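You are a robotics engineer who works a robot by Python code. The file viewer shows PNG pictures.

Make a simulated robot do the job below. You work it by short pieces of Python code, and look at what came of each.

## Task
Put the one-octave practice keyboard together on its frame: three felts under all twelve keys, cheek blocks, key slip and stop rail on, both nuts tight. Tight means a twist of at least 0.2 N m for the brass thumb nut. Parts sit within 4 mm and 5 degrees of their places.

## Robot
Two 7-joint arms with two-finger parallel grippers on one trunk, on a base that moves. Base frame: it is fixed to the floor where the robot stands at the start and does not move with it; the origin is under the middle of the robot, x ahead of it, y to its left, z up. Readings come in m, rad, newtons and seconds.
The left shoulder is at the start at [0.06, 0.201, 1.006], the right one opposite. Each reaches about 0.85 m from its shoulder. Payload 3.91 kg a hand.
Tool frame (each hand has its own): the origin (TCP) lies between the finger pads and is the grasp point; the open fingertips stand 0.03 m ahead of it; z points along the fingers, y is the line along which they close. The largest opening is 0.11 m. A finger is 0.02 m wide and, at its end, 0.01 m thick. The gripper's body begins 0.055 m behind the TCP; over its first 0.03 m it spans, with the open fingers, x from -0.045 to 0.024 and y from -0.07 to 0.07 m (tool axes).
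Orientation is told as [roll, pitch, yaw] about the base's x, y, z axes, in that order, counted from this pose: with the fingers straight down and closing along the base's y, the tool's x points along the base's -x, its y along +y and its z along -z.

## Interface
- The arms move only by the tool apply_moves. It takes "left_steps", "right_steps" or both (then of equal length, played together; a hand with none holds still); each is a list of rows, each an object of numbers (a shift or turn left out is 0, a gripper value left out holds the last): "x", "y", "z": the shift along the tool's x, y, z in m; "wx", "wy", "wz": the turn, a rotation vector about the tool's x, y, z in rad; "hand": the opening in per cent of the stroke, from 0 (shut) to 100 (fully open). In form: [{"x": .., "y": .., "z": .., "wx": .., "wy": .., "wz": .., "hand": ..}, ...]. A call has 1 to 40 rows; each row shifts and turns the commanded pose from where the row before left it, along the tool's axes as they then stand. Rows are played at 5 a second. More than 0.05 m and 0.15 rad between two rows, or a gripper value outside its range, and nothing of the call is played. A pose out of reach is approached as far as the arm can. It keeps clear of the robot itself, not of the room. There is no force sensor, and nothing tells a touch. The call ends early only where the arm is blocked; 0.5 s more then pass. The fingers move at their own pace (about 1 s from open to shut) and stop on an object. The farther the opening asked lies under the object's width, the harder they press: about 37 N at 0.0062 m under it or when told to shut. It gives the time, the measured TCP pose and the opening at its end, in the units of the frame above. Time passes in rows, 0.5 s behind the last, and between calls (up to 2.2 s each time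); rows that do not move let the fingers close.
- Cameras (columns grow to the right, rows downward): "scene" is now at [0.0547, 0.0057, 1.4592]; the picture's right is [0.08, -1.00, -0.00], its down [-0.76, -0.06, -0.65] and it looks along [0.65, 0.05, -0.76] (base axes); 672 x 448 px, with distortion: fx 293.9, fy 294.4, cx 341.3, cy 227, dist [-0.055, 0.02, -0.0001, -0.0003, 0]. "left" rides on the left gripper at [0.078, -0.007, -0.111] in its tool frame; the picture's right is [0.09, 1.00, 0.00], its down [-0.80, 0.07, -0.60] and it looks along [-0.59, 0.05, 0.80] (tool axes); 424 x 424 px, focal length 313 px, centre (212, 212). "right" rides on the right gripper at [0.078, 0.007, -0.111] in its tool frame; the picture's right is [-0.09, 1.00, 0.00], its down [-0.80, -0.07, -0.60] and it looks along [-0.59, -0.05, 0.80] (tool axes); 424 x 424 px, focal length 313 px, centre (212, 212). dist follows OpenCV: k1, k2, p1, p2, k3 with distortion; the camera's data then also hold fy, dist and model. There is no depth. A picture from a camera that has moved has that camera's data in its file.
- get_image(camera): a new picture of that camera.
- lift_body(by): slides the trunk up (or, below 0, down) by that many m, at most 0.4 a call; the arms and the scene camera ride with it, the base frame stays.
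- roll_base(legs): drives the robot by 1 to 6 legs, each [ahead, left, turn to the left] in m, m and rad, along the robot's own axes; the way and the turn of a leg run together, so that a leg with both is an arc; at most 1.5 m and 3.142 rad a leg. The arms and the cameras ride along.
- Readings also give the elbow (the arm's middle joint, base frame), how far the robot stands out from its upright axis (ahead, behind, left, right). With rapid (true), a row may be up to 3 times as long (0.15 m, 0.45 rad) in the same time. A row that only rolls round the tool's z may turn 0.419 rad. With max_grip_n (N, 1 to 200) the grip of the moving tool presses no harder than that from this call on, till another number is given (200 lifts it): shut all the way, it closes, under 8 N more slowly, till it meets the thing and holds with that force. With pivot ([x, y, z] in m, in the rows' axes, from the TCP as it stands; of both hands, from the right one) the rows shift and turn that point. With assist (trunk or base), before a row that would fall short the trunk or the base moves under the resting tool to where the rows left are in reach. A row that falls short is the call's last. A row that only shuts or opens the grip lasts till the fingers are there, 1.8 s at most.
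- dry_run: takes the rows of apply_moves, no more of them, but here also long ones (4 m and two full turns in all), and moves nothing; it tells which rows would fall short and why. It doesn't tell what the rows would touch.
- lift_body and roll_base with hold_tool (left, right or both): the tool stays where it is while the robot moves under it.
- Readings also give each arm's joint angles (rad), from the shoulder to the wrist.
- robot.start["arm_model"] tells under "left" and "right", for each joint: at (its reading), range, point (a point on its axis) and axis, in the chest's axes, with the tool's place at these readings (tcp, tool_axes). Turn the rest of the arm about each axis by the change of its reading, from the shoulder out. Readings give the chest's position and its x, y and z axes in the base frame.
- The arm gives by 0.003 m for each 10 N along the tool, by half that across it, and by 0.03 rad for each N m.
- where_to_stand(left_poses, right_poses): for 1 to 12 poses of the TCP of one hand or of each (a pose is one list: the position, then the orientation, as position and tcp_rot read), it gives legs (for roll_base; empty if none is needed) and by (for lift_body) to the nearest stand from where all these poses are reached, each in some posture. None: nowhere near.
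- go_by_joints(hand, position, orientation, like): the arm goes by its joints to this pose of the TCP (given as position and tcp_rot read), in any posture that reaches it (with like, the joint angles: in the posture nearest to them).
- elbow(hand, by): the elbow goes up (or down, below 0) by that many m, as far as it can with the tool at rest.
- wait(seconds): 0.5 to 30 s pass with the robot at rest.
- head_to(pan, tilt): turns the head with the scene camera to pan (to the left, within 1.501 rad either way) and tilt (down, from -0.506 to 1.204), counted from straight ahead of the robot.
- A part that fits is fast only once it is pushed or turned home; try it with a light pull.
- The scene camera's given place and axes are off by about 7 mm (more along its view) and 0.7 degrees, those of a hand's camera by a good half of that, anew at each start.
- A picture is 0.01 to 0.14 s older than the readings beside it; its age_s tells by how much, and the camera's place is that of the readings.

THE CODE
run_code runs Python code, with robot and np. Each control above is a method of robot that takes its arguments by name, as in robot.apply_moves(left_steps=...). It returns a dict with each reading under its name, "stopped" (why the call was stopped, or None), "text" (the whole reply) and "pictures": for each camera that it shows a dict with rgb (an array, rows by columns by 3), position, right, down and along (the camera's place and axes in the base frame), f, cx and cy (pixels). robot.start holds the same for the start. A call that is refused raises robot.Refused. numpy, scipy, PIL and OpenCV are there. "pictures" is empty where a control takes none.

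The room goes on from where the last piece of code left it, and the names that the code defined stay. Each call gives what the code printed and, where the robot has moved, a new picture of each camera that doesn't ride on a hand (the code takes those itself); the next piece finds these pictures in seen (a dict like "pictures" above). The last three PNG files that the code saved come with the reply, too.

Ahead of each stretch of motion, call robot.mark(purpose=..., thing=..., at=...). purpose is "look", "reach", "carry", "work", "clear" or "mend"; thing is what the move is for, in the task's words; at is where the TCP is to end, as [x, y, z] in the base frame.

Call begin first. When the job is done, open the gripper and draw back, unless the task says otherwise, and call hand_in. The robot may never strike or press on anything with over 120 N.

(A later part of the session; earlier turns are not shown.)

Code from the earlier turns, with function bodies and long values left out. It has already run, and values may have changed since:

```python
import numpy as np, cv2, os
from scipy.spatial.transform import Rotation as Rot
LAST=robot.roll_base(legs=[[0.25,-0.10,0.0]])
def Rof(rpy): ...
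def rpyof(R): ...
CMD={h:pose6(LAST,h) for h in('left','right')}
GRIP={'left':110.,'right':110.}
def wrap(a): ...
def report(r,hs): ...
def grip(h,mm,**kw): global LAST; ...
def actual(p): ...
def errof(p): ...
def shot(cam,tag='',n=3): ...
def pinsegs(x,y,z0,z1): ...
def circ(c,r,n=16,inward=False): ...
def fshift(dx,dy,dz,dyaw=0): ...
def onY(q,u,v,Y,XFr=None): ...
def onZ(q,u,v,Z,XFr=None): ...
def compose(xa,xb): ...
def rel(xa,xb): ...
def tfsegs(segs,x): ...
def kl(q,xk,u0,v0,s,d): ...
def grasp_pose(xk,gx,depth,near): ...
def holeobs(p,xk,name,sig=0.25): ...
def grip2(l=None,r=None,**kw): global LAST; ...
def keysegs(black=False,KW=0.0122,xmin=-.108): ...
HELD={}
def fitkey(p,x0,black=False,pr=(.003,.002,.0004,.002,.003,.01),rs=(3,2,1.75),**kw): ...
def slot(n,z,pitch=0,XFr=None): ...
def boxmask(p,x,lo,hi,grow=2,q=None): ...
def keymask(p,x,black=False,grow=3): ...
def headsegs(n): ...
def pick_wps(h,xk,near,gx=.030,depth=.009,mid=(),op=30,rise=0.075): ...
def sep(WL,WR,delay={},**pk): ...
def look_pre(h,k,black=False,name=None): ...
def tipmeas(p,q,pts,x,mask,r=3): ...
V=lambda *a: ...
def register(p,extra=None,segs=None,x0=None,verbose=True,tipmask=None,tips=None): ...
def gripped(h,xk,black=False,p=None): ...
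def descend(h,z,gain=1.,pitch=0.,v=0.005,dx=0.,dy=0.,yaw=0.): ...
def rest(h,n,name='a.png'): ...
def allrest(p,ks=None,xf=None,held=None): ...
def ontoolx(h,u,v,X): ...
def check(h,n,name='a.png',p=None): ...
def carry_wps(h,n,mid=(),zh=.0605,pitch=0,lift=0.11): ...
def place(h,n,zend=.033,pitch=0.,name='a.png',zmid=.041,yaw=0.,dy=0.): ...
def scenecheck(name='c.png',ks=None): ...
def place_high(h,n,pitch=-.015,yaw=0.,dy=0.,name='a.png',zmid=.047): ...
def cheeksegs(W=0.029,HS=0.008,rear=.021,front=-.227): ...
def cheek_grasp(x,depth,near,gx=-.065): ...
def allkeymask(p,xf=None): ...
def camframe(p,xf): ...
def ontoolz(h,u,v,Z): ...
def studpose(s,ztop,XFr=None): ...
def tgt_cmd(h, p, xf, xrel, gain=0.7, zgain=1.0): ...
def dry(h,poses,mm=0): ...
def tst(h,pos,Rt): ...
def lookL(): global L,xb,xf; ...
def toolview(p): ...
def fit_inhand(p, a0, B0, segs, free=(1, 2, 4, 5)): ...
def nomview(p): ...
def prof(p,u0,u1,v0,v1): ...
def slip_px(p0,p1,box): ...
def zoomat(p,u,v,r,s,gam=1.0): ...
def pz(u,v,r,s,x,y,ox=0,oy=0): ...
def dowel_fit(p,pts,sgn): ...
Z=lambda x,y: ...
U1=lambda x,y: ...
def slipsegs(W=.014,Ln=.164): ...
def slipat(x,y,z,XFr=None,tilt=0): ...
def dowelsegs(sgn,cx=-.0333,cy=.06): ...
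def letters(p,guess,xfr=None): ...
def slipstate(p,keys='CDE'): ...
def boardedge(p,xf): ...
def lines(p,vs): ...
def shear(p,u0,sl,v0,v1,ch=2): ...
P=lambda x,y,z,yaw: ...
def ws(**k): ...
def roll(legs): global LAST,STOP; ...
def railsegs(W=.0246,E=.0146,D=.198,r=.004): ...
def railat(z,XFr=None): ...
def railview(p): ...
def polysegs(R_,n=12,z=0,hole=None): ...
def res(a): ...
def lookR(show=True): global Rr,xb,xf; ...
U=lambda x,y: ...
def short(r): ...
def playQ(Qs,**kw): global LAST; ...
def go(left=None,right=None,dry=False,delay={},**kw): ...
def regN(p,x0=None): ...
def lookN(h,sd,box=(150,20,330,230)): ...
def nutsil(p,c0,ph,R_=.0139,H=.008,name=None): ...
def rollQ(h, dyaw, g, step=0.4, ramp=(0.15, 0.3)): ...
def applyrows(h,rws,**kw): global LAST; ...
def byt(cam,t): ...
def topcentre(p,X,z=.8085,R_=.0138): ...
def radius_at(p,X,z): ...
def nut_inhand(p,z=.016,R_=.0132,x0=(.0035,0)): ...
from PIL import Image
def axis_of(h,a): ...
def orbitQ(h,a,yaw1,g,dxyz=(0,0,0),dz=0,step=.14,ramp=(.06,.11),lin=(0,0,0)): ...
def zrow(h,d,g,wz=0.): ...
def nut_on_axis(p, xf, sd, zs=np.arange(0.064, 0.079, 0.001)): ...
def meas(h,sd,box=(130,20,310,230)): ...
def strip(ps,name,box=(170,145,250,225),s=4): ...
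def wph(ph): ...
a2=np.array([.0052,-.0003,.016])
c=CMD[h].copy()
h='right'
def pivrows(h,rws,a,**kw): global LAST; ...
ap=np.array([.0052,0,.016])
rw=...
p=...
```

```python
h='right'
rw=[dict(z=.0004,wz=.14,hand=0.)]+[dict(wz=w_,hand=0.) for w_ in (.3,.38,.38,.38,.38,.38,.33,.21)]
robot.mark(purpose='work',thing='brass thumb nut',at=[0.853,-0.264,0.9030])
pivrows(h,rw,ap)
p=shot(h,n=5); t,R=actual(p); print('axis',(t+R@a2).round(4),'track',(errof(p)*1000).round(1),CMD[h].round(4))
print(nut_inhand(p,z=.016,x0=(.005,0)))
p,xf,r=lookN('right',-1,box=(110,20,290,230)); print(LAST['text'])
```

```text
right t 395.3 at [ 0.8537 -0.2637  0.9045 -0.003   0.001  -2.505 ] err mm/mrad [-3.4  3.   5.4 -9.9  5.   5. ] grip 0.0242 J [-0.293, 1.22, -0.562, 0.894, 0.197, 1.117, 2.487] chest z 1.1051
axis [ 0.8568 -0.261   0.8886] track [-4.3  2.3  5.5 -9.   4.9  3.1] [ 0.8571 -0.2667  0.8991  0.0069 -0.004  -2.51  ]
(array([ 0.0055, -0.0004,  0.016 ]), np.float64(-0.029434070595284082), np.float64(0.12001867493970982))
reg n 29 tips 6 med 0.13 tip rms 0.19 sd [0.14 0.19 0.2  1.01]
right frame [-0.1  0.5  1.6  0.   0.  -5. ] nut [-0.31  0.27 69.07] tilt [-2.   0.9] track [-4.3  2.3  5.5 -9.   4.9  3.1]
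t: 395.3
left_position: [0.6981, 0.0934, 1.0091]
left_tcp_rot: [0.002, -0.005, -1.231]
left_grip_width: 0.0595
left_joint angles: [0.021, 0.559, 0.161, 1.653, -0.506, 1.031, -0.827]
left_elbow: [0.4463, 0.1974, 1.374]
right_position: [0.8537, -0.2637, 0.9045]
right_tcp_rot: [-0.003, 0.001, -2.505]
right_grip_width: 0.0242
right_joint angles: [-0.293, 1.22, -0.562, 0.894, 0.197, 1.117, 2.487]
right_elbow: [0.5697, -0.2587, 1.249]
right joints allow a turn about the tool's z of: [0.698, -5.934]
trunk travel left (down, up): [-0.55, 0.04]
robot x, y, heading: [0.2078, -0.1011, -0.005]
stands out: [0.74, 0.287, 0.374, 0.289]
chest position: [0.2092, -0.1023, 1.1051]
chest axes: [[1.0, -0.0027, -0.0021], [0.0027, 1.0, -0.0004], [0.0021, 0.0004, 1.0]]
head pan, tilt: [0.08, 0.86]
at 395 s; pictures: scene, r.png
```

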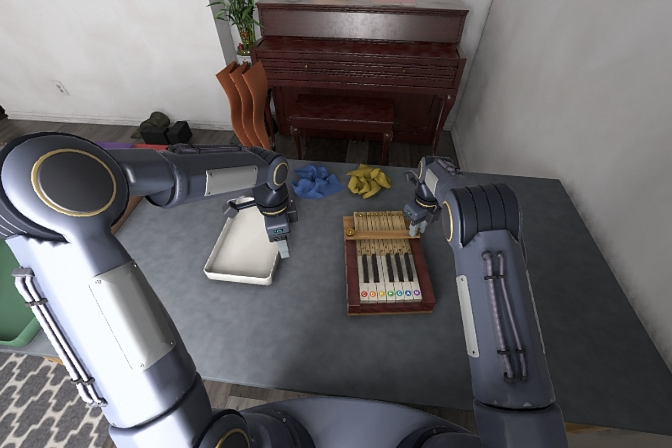

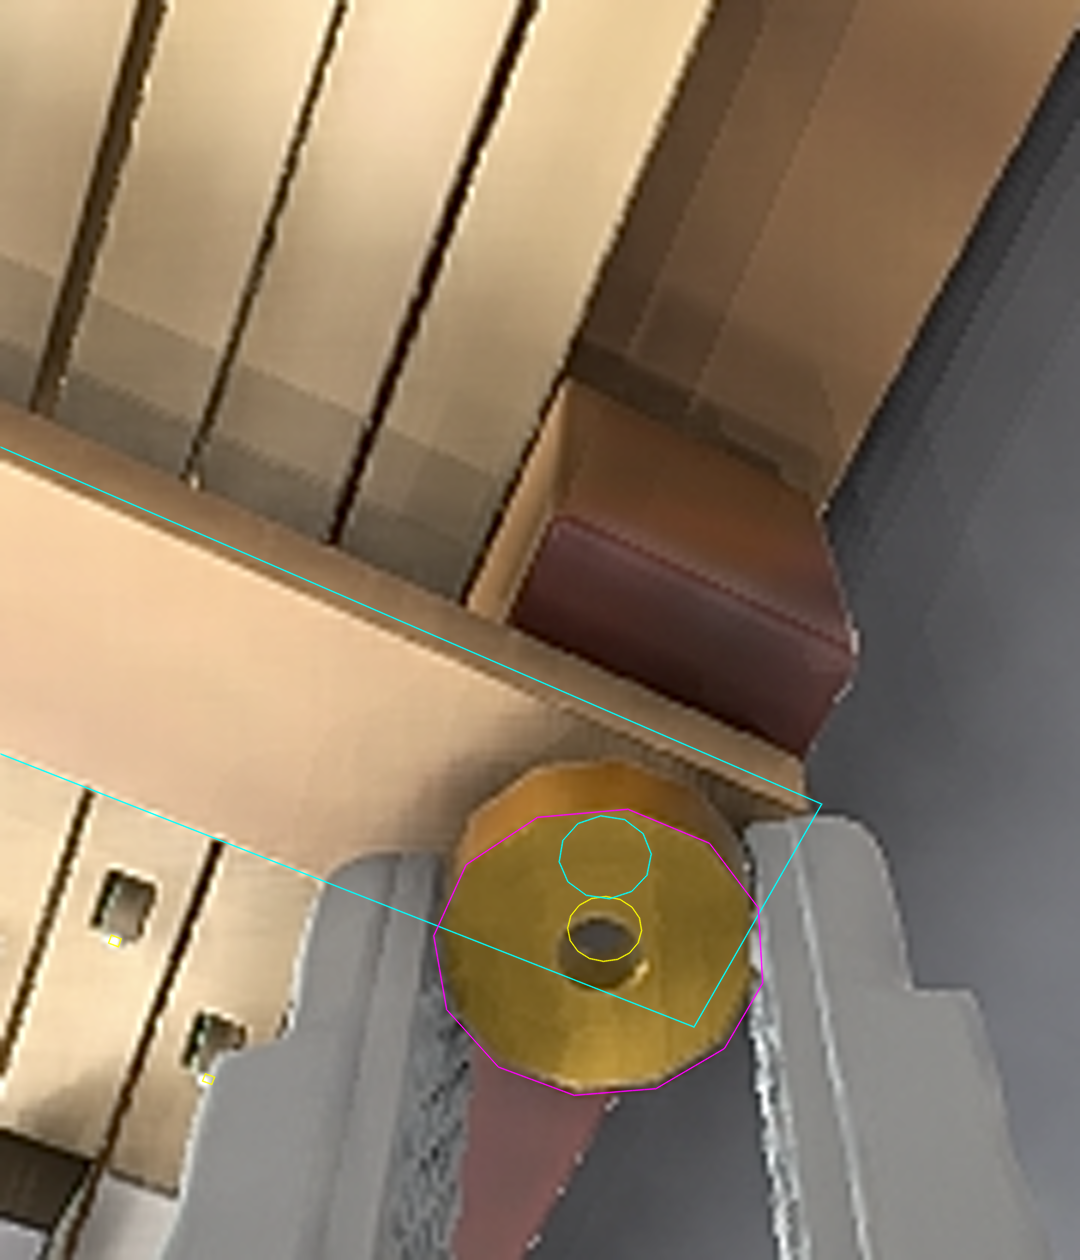

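```python
h='right'; c=CMD[h].copy()
robot.mark(purpose='work',thing='brass thumb nut',at=[0.857,-0.261,0.9068])
rw=[zrow(h,(0,0,.0024),0),dict(hand=36/1.1),zrow(h,(.8615-c[0],-.2632-c[1],.0026),36,-.12)]+rollQ(h,11*np.pi/6-.12,36,step=.41,ramp=(.25,))
applyrows(h,rw)
NUTX0=.001
pR1,xf,d_=meas(h,-1,box=(110,20,290,230))
```

```text
right t 399.4 at [ 0.8576 -0.261   0.9077  0.     -0.004  -3.024 ] err mm/mrad [-3.9  2.2  3.6 -8.  -4.   9.6] grip 0.0362 J [0.087, 1.208, 0.421, 0.855, -0.789, 1.26, -2.875] chest z 1.1061
tcp [ 0.8571 -0.2609  0.9081] track [-4.4  2.3  4.  -8.8 -4.9  9.3] cmd [ 0.8615 -0.2632  0.9041  0.008   0.      3.2496]
reg n 24 tips 6 med 0.17 tip rms 0.21 sd [0.16 0.22 0.17 1.05]
frame [-3.1 -0.7  1.2  0.   0.   2.3] tcp rel [    2.4    -0.2    89.     -0.8    -4.9 -3139.4]
{'ztop': np.float64(67.4), 'miss': array([-0. ,  0.2]), 'inhand': array([-2.2, -0.4, 21.6]), 'phase': 0.032, 'cost': 0.069}
at 399 s; pictures: scene, r.png
```

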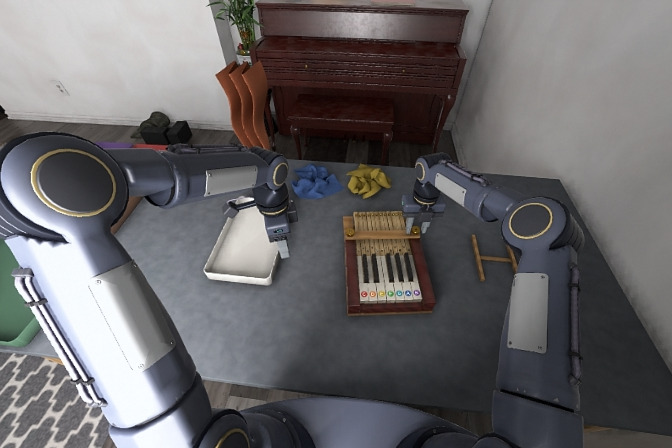

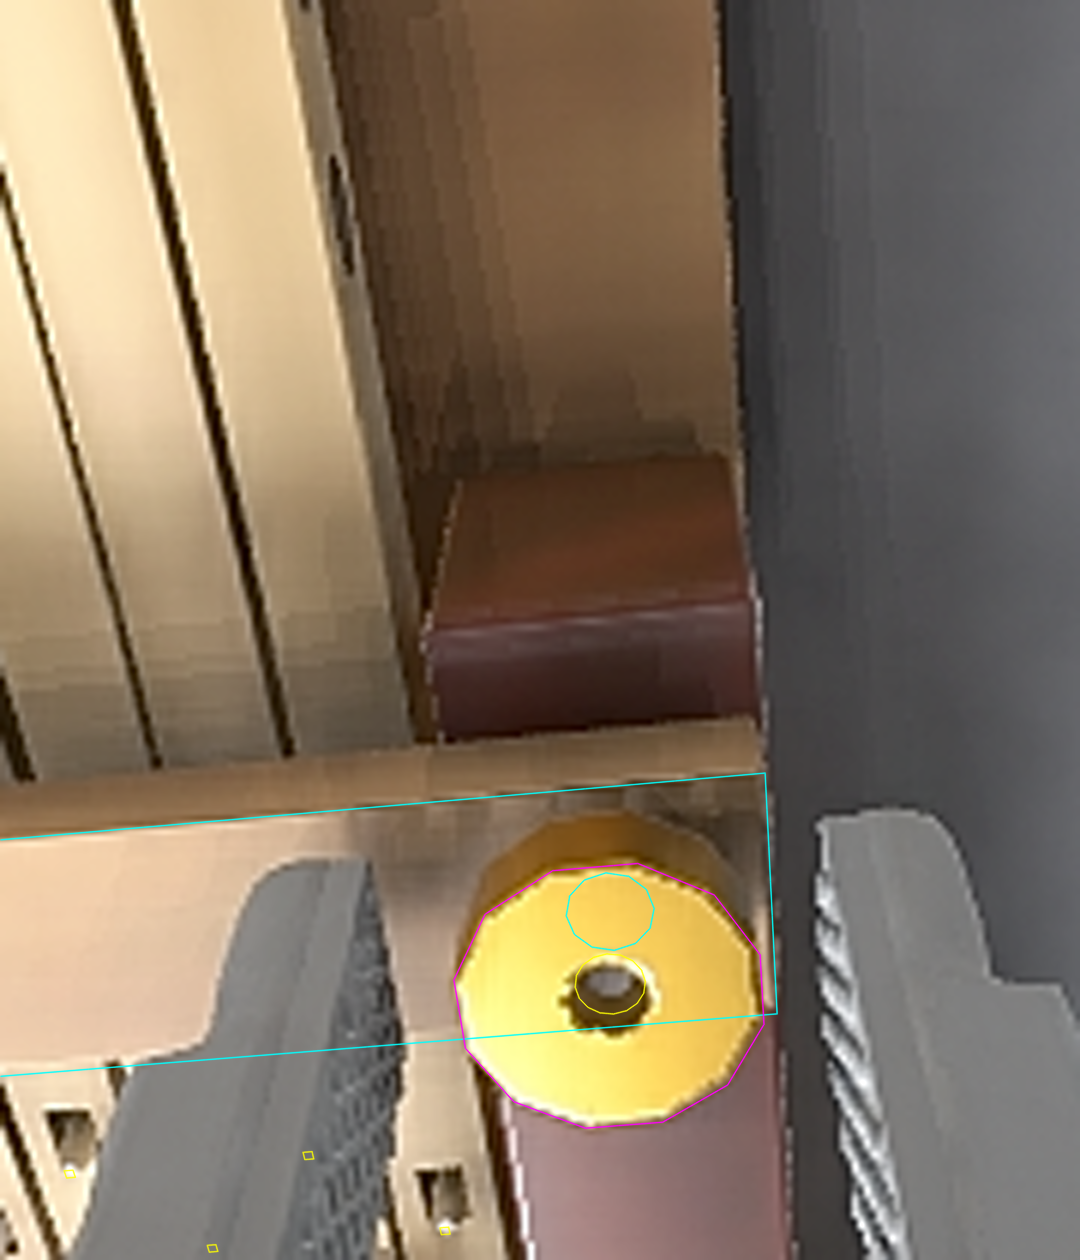

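```python
h='right'
robot.mark(purpose='work',thing='brass thumb nut',at=[0.857,-0.261,0.9055])
rw=[zrow(h,(-.0008,.0003,-.0015),36),dict(hand=0.),dict(z=.0008,hand=0.)]+rollQ(h,-11*np.pi/6,0,step=.41,ramp=(.15,.3))
applyrows(h,rw,max_grip_n=15)
pRE1,xf,d_=meas(h,-1,box=(110,20,290,230))
```

```text
right t 404.4 at [ 0.8557 -0.2614  0.9045  0.001  -0.002  -2.506 ] err mm/mrad [-5.   1.5  2.7 -5.9  2.   4. ] grip 0.0248 J [-0.297, 1.227, -0.564, 0.876, 0.195, 1.131, 2.496] chest z 1.1039
tcp [ 0.8557 -0.2617  0.9052] track [-5.   1.2  3.4 -4.9  2.4  3. ] cmd [ 0.8607 -0.2629  0.9018  0.0069 -0.004  -2.51  ]
reg n 32 tips 5 med 0.32 tip rms 0.28 sd [0.17 0.23 0.22 1.24]
frame [ 1.4  0.8  2.3  0.   0.  -5. ] tcp rel [   -3.     -0.4    85.      2.     -1.6 -2614.8]
{'ztop': np.float64(69.4), 'miss': array([-0.7,  1.2]), 'inhand': array([ 2.9, -0.3, 15.6]), 'phase': 0.038, 'cost': 0.089}
at 404 s; pictures: scene, r.png
```

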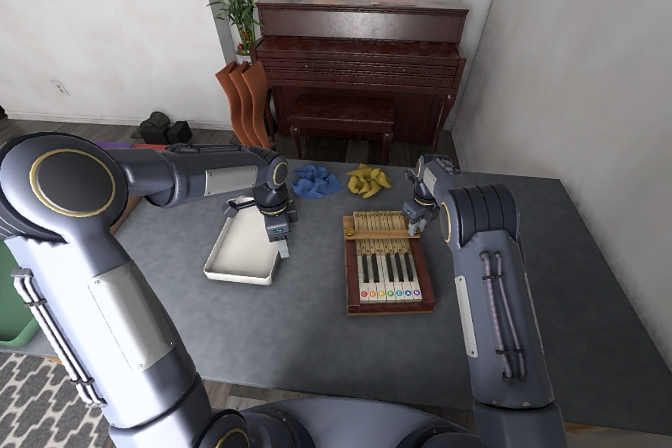

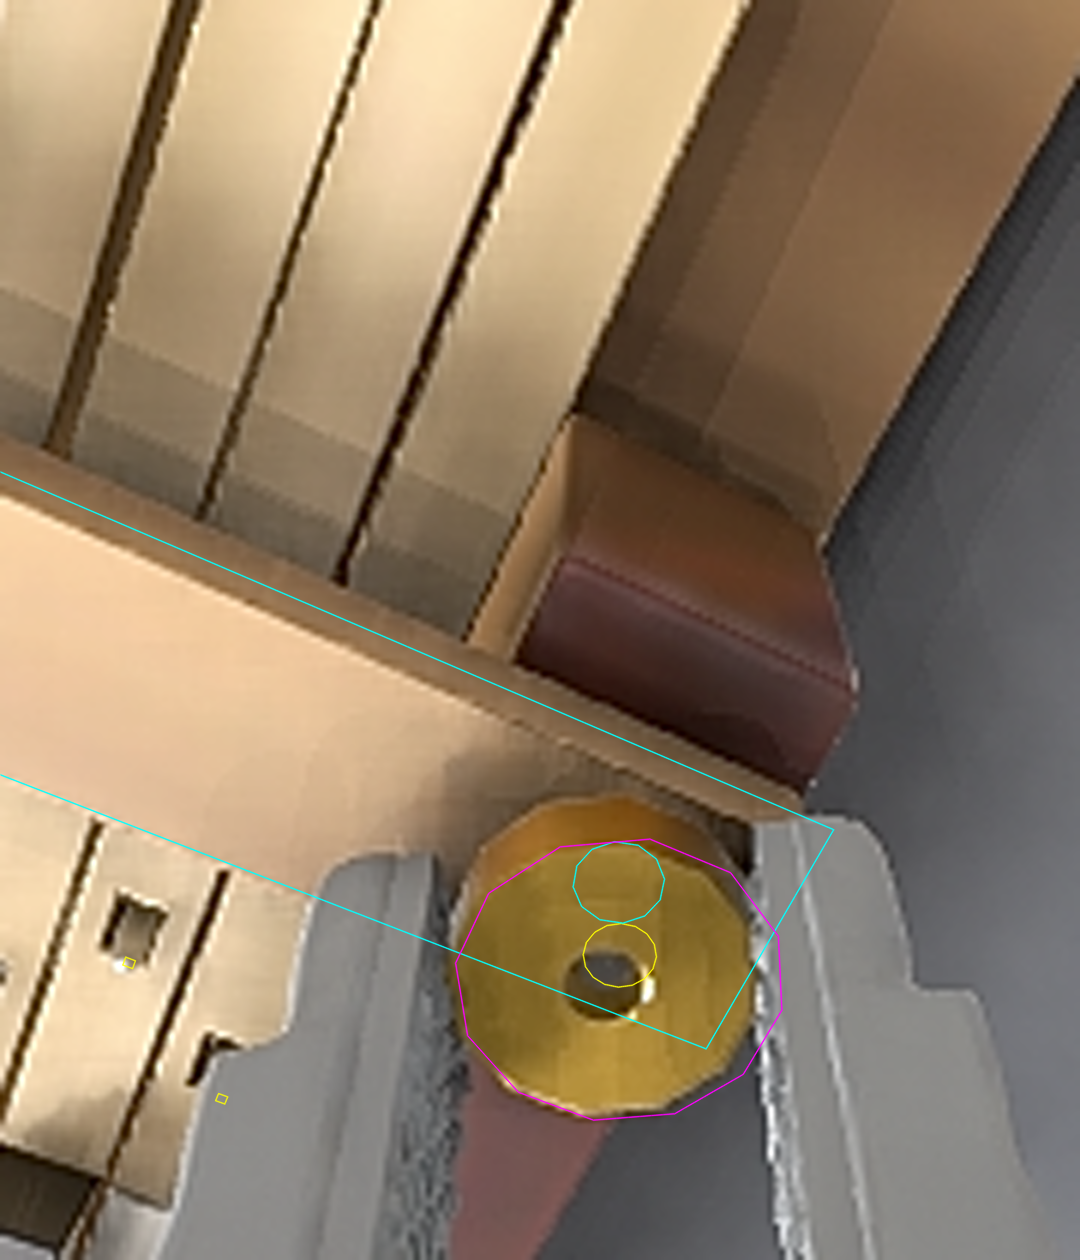

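```python
h='right'
robot.mark(purpose='work',thing='brass thumb nut',at=[0.857,-0.261,0.9055])
rw=[dict(hand=36/1.1)]+rollQ(h,11*np.pi/6,36,step=.41,ramp=(.2,))
applyrows(h,rw)
pR2,xf,d_=meas(h,-1,box=(110,20,290,230))
strip([pR1,pR2],'z.png',box=(170,135,250,215),s=8)
```

```text
right t 408.6 at [ 0.8566 -0.2591  0.9044  0.006  -0.005  -3.02  ] err mm/mrad [-4.1  3.8  2.6 -2.  -5.  13.6] grip 0.0359 J [0.089, 1.208, 0.424, 0.871, -0.799, 1.251, -2.864] chest z 1.1065
tcp [ 0.8554 -0.2605  0.9041] track [-5.3  2.4  2.3 -2.9 -3.4 13.5] cmd [ 0.8607 -0.2629  0.9018  0.008   0.      3.2496]
reg n 23 tips 6 med 0.13 tip rms 0.2 sd [0.15 0.21 0.16 1.  ]
frame [-2.2 -1.   0.6  0.   0.   1.2] tcp rel [    0.      1.1    85.6     5.1    -3.4 -3134.1]
{'ztop': np.float64(67.5), 'miss': array([-0. ,  0.5]), 'inhand': array([ 0.1,  0.5, 18.1]), 'phase': 0.031, 'cost': 0.053}
at 409 s; pictures: scene, r.png, z.png
```

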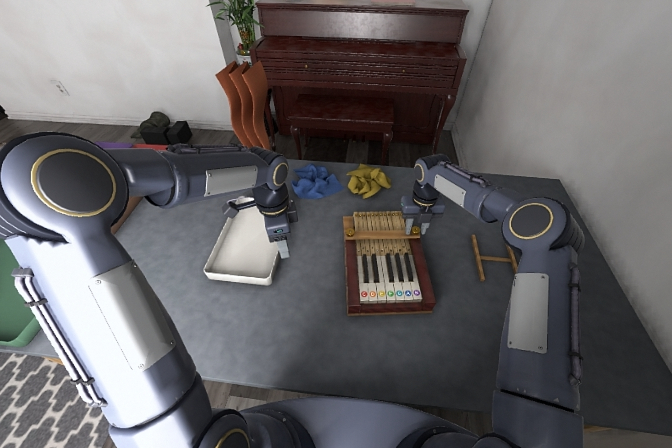

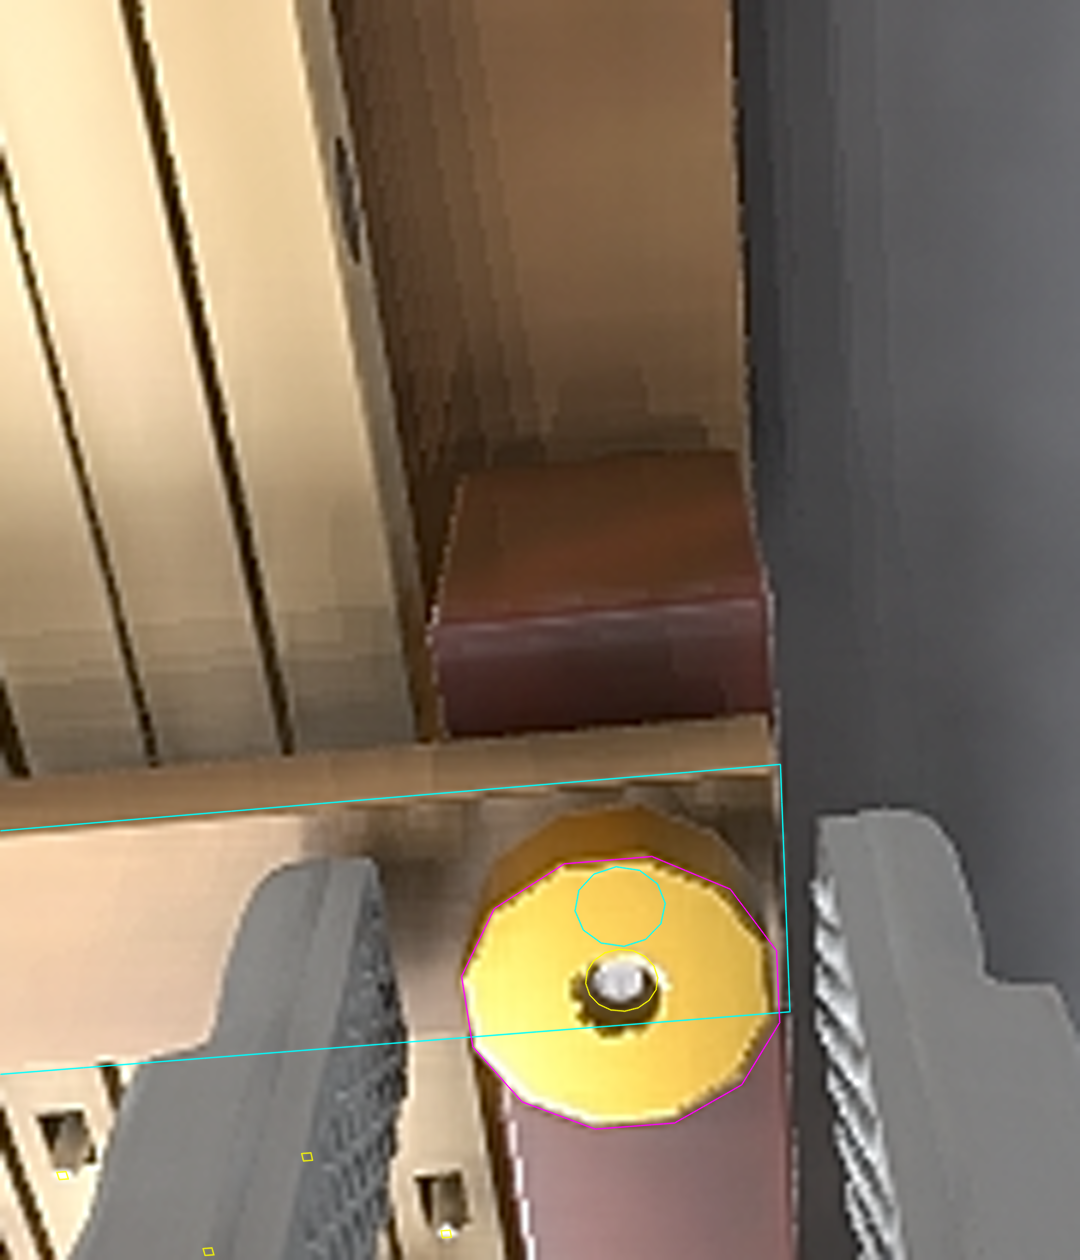

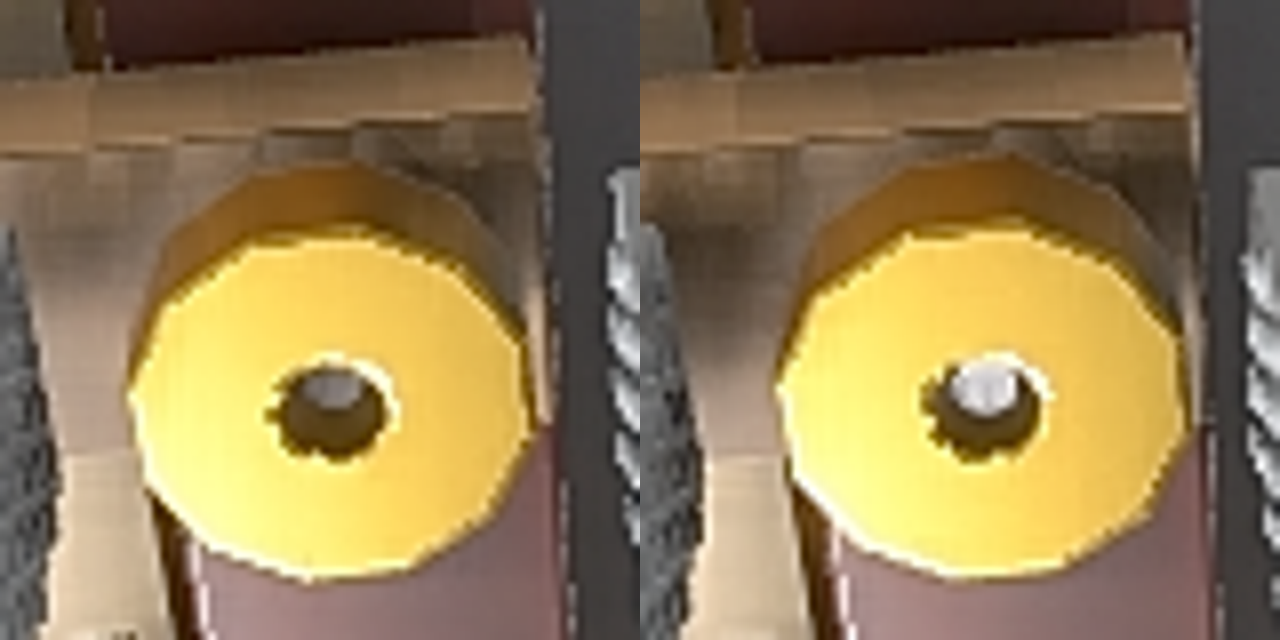

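```python
h='right'
robot.mark(purpose='work',thing='brass thumb nut',at=[0.857,-0.261,0.9045])
rw=[dict(hand=0.),dict(z=.0004,hand=0.)]+rollQ(h,-11*np.pi/6,0,step=.41,ramp=(.15,.3))
applyrows(h,rw,max_grip_n=15)
q=shot(h,n=5); a_,ph,cst=nut_inhand(q,z=.019,x0=(0.001,0)); print((errof(q)*1000).round(1),a_,round(wph(ph),3),round(cst,3))
if abs(wph(ph))<.11 and LAST['right_grip_width']<.0251:
    applyrows(h,[dict(hand=36/1.1)]+rollQ(h,11*np.pi/6,36,step=.41,ramp=(.2,)))
    pR3,xf,d_=meas(h,-1,box=(110,20,290,230))
    strip([pR1,pR2,pR3],'z.png',box=(170,135,250,215),s=5)
else: strip([pRE1,q],'z.png',box=(170,135,250,215),s=8)
```

```text
right t 413.4 at [ 0.8575 -0.2605  0.9035  0.     -0.003  -2.502 ] err mm/mrad [-3.2  2.4  2.1 -6.9  1.   8. ] grip 0.0245 J [-0.291, 1.23, -0.559, 0.866, 0.188, 1.138, 2.496] chest z 1.1043
[-4.5  1.8  2.5 -6.4  0.2  6.6] [ 0.0002 -0.0005  0.019 ] 0.008 0.07
right t 418.4 at [ 0.8561 -0.2619  0.9029  0.006  -0.003  -3.023 ] err mm/mrad [-4.6  1.   1.5 -2.  -3.  10.6] grip 0.0356 J [0.096, 1.211, 0.436, 0.871, -0.812, 1.253, -2.861] chest z 1.1069
tcp [ 0.8557 -0.2619  0.9035] track [-5.   1.   2.1 -2.2 -3.3 10.4] cmd [ 0.8607 -0.2629  0.9014  0.008   0.      3.2496]
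reg n 23 tips 5 med 0.18 tip rms 0.21 sd [0.15 0.22 0.17 1.01]
frame [-1.5 -1.1  0.8  0.   0.  -0.5] tcp rel [   -0.4     0.1    84.8     5.8    -3.3 -3135.5]
{'ztop': np.float64(67.1), 'miss': array([-0. ,  0.6]), 'inhand': array([ 0.5, -0.7, 17.7]), 'phase': 0.023, 'cost': 0.063}
at 418 s; pictures: scene, r.png, z.png
```

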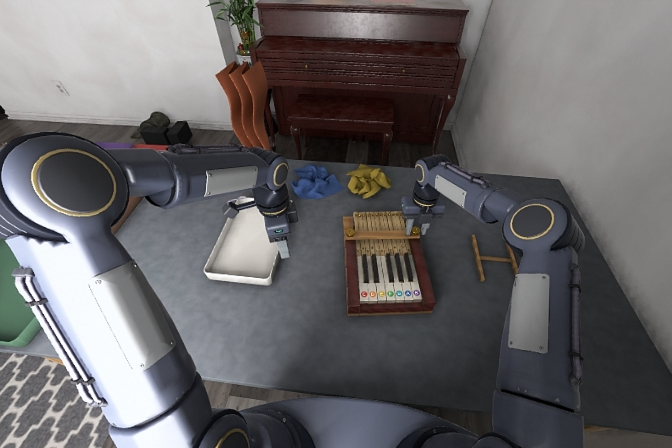

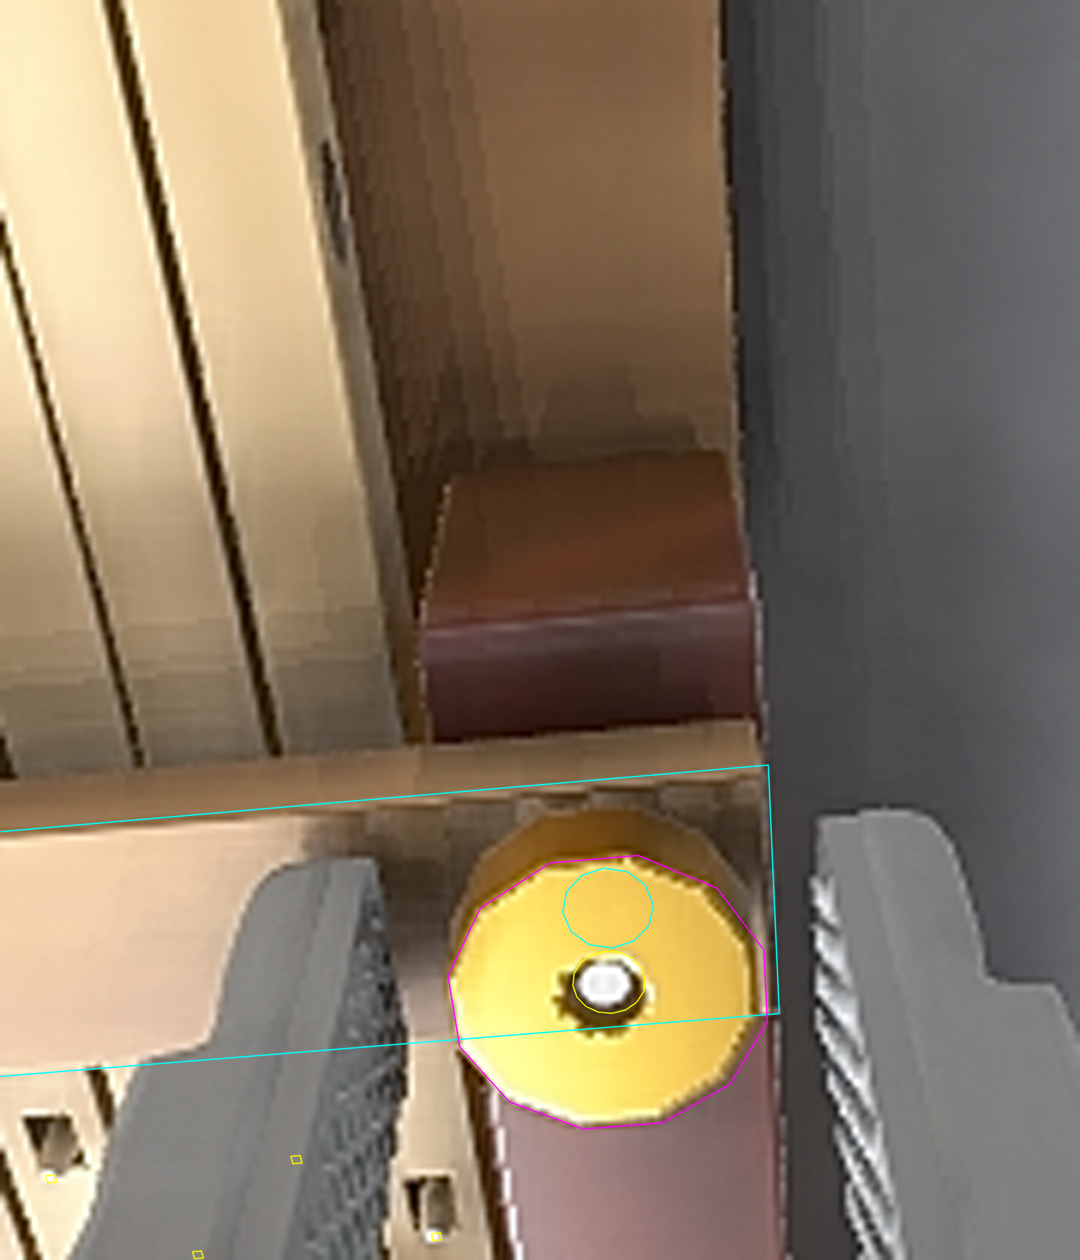

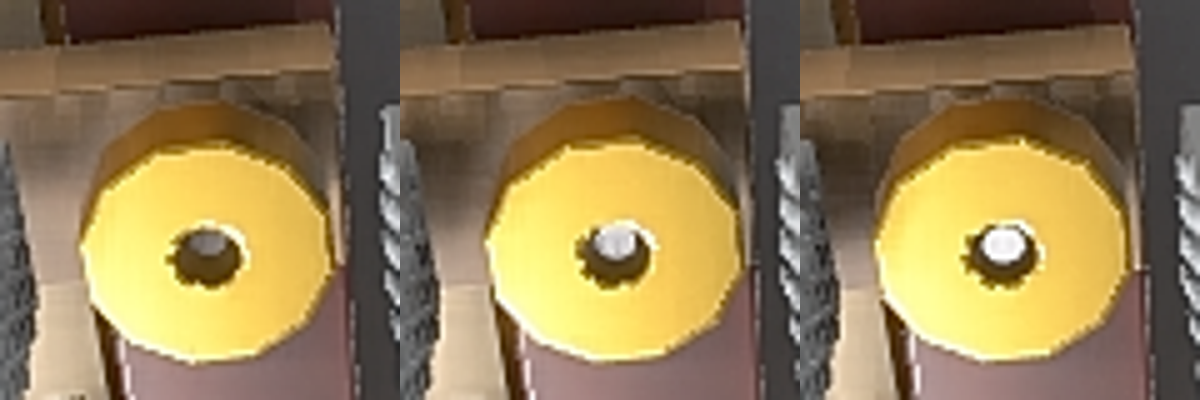

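```python
h='right'
robot.mark(purpose='work',thing='brass thumb nut',at=[0.857,-0.261,0.9035])
rw=[dict(hand=0.)]+rollQ(h,-11*np.pi/6,0,step=.41,ramp=(.15,.3))
applyrows(h,rw,max_grip_n=15)
q0=q; q=shot(h,n=5); a_,ph,cst=nut_inhand(q,z=.019,x0=(0.001,0)); print((errof(q)*1000).round(1),a_,round(wph(ph),3),round(cst,3))
strip([pRE1,q0,q],'z.png',box=(170,135,250,215),s=5)
```

```text
right t 423.1 at [ 0.8565 -0.262   0.9026 -0.004  -0.001  -2.501 ] err mm/mrad [ -4.2   0.9   1.2 -10.9   3.    9. ] grip 0.0246 J [-0.274, 1.23, -0.525, 0.866, 0.162, 1.129, 2.503] chest z 1.1066
[ -5.    0.7   1.7 -12.    2.7   7.8] [ 0.0002 -0.0005  0.019 ] 0.012 0.072
at 423 s; pictures: scene, z.png
```

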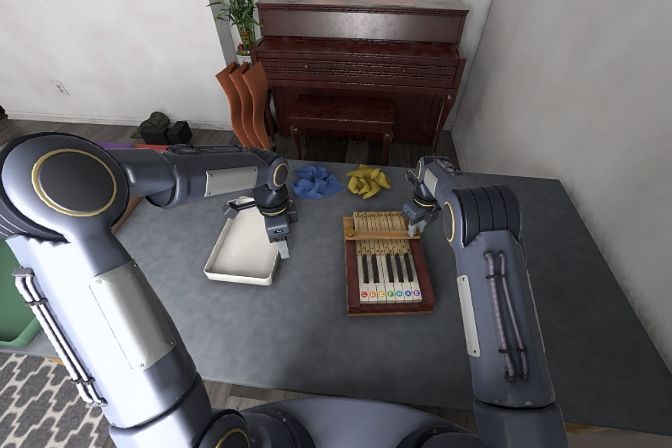

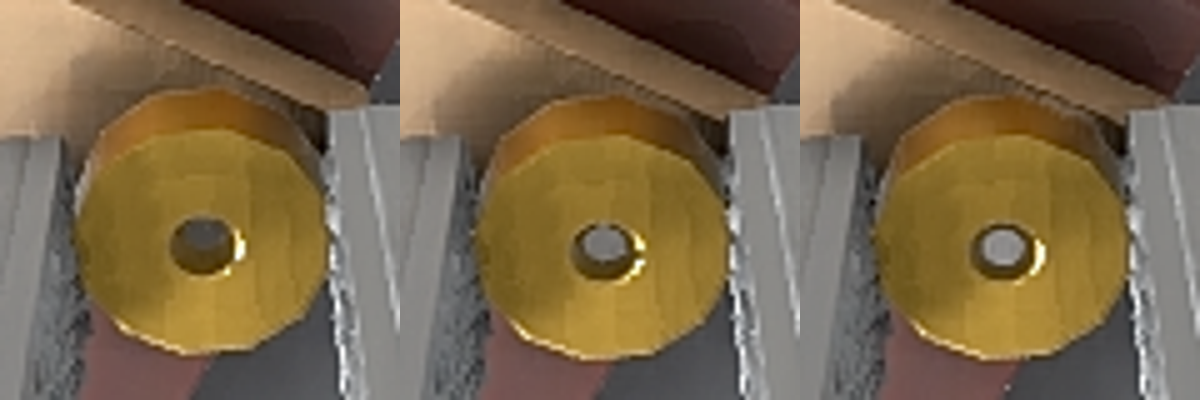

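```python
h='right'
robot.mark(purpose='work',thing='brass thumb nut',at=[0.857,-0.261,0.9035])
applyrows(h,[dict(hand=36/1.1)]+rollQ(h,9*np.pi/6,36,step=.41,ramp=(.2,)))
pR4,xf,d_=meas(h,-1,box=(110,20,290,230))
PS2=[pR4]
applyrows(h,[dict(hand=0.)]+rollQ(h,-1.44,0,step=.41,ramp=(.2,)),max_grip_n=26)
q=shot(h,n=5); a_,ph,cst=nut_inhand(q,z=.019,x0=(0.001,0)); PS2.append(q); print((errof(q)*1000).round(1),a_,round(wph(ph),3),round(cst,3))
strip(PS2,'z.png',box=(170,135,250,215),s=6)
```

```text
right t 427.0 at [ 0.8556 -0.2621  0.903   0.004   0.002   2.214 ] err mm/mrad [-5.1  0.8  1.6  0.  -4.9 11.6] grip 0.0355 J [0.035, 1.189, 0.272, 0.876, -0.654, 1.203, -1.866] chest z 1.1066
tcp [ 0.8547 -0.2616  0.9036] track [-6.   1.3  2.2  0.2 -5.1 11. ] cmd [ 0.8607 -0.2629  0.9014  0.004   0.0069  2.2024]
reg n 50 tips 3 med 0.28 tip rms 0.25 sd [0.14 0.34 0.3  1.12]
frame [-1.1  0.5  1.5  0.   0.   0.2] tcp rel [  -2.    -1.1   84.3    4.2    1.8 2100.5]
{'ztop': np.float64(65.8), 'miss': array([-0.1, -0.1]), 'inhand': array([ 0. , -2.3, 18.4]), 'phase': 0.014, 'cost': 0.079}
right t 429.6 at [ 0.8573 -0.2592  0.9033  0.002  -0.001   0.776 ] err mm/mrad [-3.4  3.7  1.9  8.3 -5.9 13.6] grip 0.0243 J [-0.059, 1.175, 0.031, 0.873, -0.414, 1.15, -0.525] chest z 1.1066
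[-4.2  3.4  2.1  8.  -6.6 13.7] [ 0.0005 -0.0004  0.019 ] -0.1 0.085
at 430 s; pictures: scene, r.png, z.png
```

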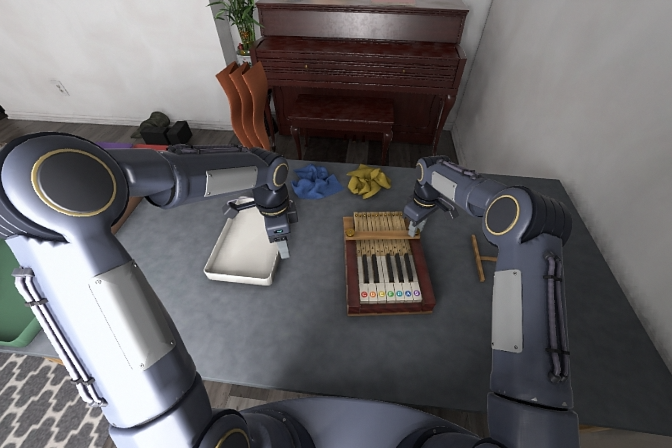

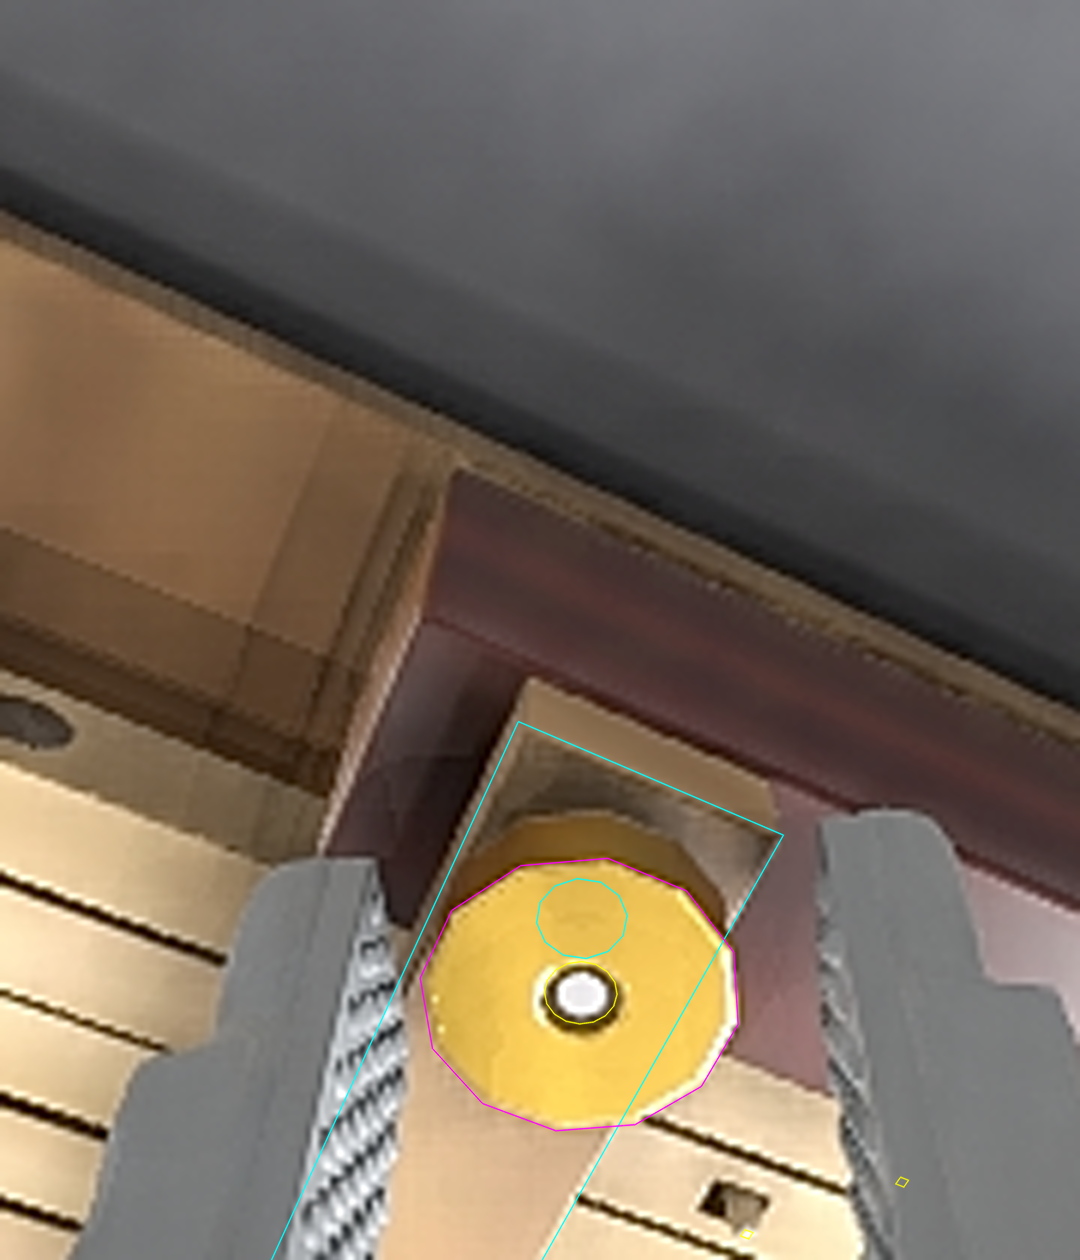

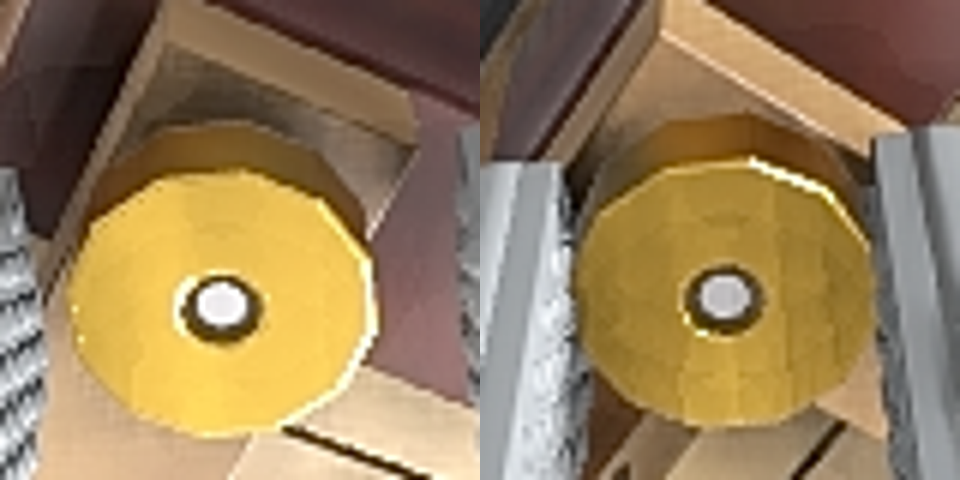

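```python
h='right'
robot.mark(purpose='work',thing='brass thumb nut',at=[0.857,-0.261,0.9030])
for k in range(3):
    applyrows(h,rollQ(h,-.80,0,step=.3,ramp=(.2,)),max_grip_n=26)
    q=shot(h,n=5); a_,ph,cst=nut_inhand(q,z=.019,x0=(0.001,0)); PS2.append(q); e=errof(q)*1000
    print(e.round(1),a_,round(wph(ph),3),round(cst,3))
    if abs(wph(ph))>.13 or LAST['right_grip_width']>.02465 or e[5]>17: print('stopped?'); break
strip(PS2[1:],'z.png',box=(170,135,250,215),s=4)
```

```text
right t 430.9 at [ 0.8573 -0.2595  0.9032  0.002  -0.002  -0.024 ] err mm/mrad [-3.4  3.4  1.8  9.9 -0.8 13.6] grip 0.0243 J [-0.112, 1.171, -0.091, 0.878, -0.293, 1.133, 0.227] chest z 1.1047
[-3.7  2.3  2.1  9.1 -0.9 12.1] [ 0.0006 -0.0004  0.019 ] 0.013 0.113
right t 432.1 at [ 0.8564 -0.26    0.9033  0.002   0.001  -0.827 ] err mm/mrad [-4.3  2.9  1.9  6.7  7.5 10.6] grip 0.0248 J [-0.173, 1.18, -0.239, 0.874, -0.14, 1.126, 0.962] chest z 1.1047
[-4.7  3.3  2.9  6.4  8.3 10.2] [-0.0004 -0.0003  0.019 ] -0.089 0.104
stopped?
at 432 s; pictures: scene, z.png
```

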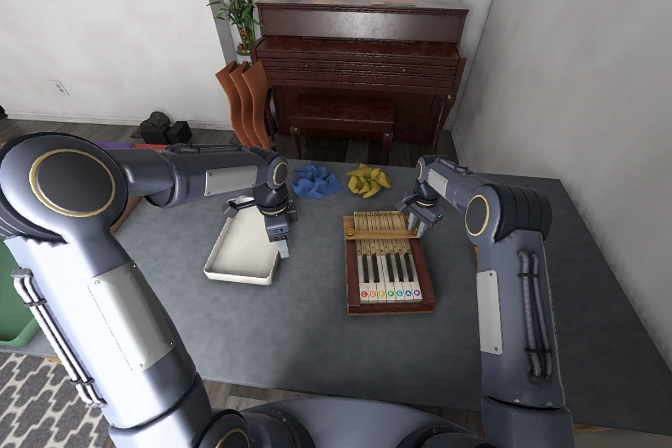

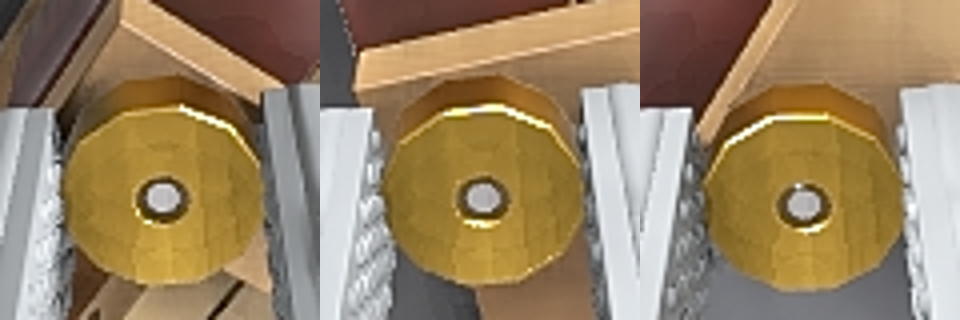

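```python
h='right'
robot.mark(purpose='work',thing='brass thumb nut',at=[0.857,-0.261,0.9030])
applyrows(h,[dict(wz=.09,hand=0.),dict(wz=.1,hand=0.),dict(wz=.06,hand=0.)],max_grip_n=30)
q=shot(h,n=5); a_,ph,cst=nut_inhand(q,z=.019,x0=(0.001,0)); PS2.append(q); e=errof(q)*1000
print(e.round(1),a_,round(wph(ph),3),round(cst,3))
strip(PS2[2:],'z.png',box=(170,135,250,215),s=5)
```

```text
right t 433.3 at [ 0.8566 -0.26    0.9035  0.     -0.004  -1.067 ] err mm/mrad [-4.1  2.9  2.1  2.9  3.4 20.6] grip 0.0248 J [-0.192, 1.187, -0.288, 0.873, -0.096, 1.124, 1.185] chest z 1.1047
[-3.7  2.2  2.9  1.9  4.8 20.9] [-0.     -0.0003  0.019 ] 0.103 0.109
at 433 s; pictures: scene, z.png
```

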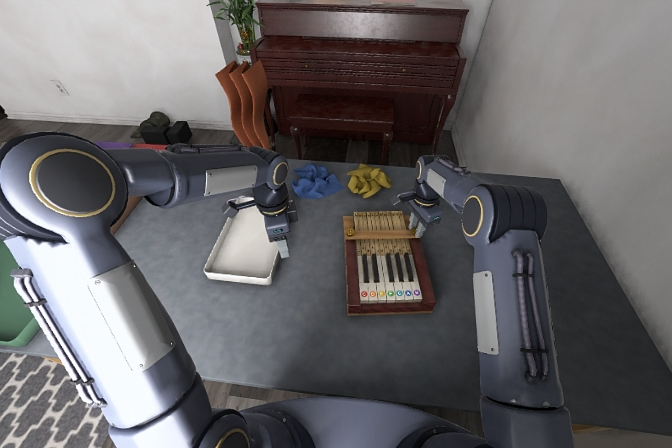

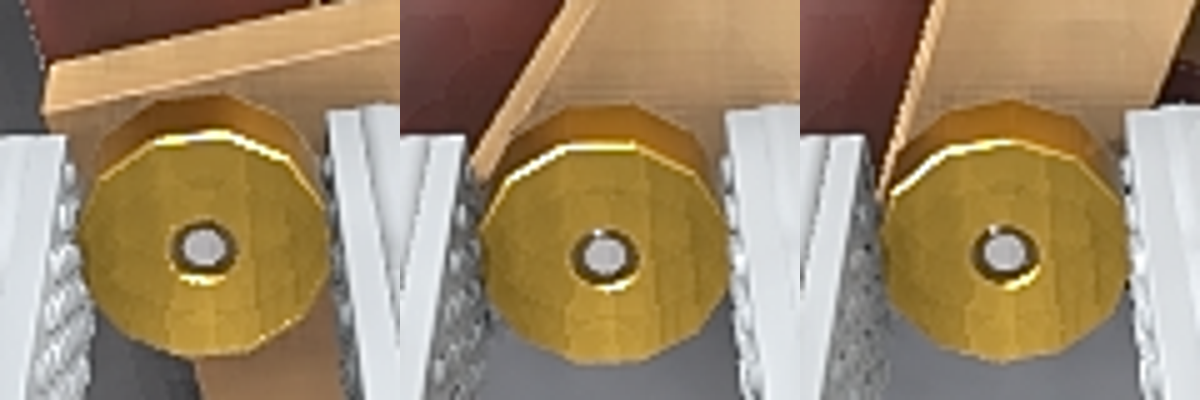

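```python
h='right'
robot.mark(purpose='clear',thing='brass thumb nut',at=[0.857,-0.261,0.9030])
grip(h,40,max_grip_n=200)
q=shot(h,n=5); a_,ph,cst=nut_inhand(q,z=.019,x0=(0.001,0)); PS2.append(q); e=errof(q)*1000
print(e.round(1),a_,round(wph(ph),3),round(cst,3))
strip(PS2[-2:],'z.png',box=(170,135,250,215),s=6)
Image.fromarray(q['rgb'].astype(np.uint8)).resize((848,848),Image.BICUBIC).save('rfull.png')
pl=shot('left',n=5); Image.fromarray(pl['rgb'].astype(np.uint8)).resize((1060,1060),Image.BICUBIC).save('lfull.png')
```

```text
right t 434.0 at [ 0.8566 -0.2604  0.9046 -0.002  -0.003  -1.075 ] err mm/mrad [-4.1  2.5  3.2  0.9  4.4 12.6] grip 0.0395 J [-0.19, 1.187, -0.288, 0.869, -0.094, 1.126, 1.19] chest z 1.1052
[-4.   1.9  3.7  1.2  4.5 11.9] [0.0015 0.0001 0.019 ] 0.154 0.069
at 434 s; pictures: scene, z.png, rfull.png, lfull.png
```

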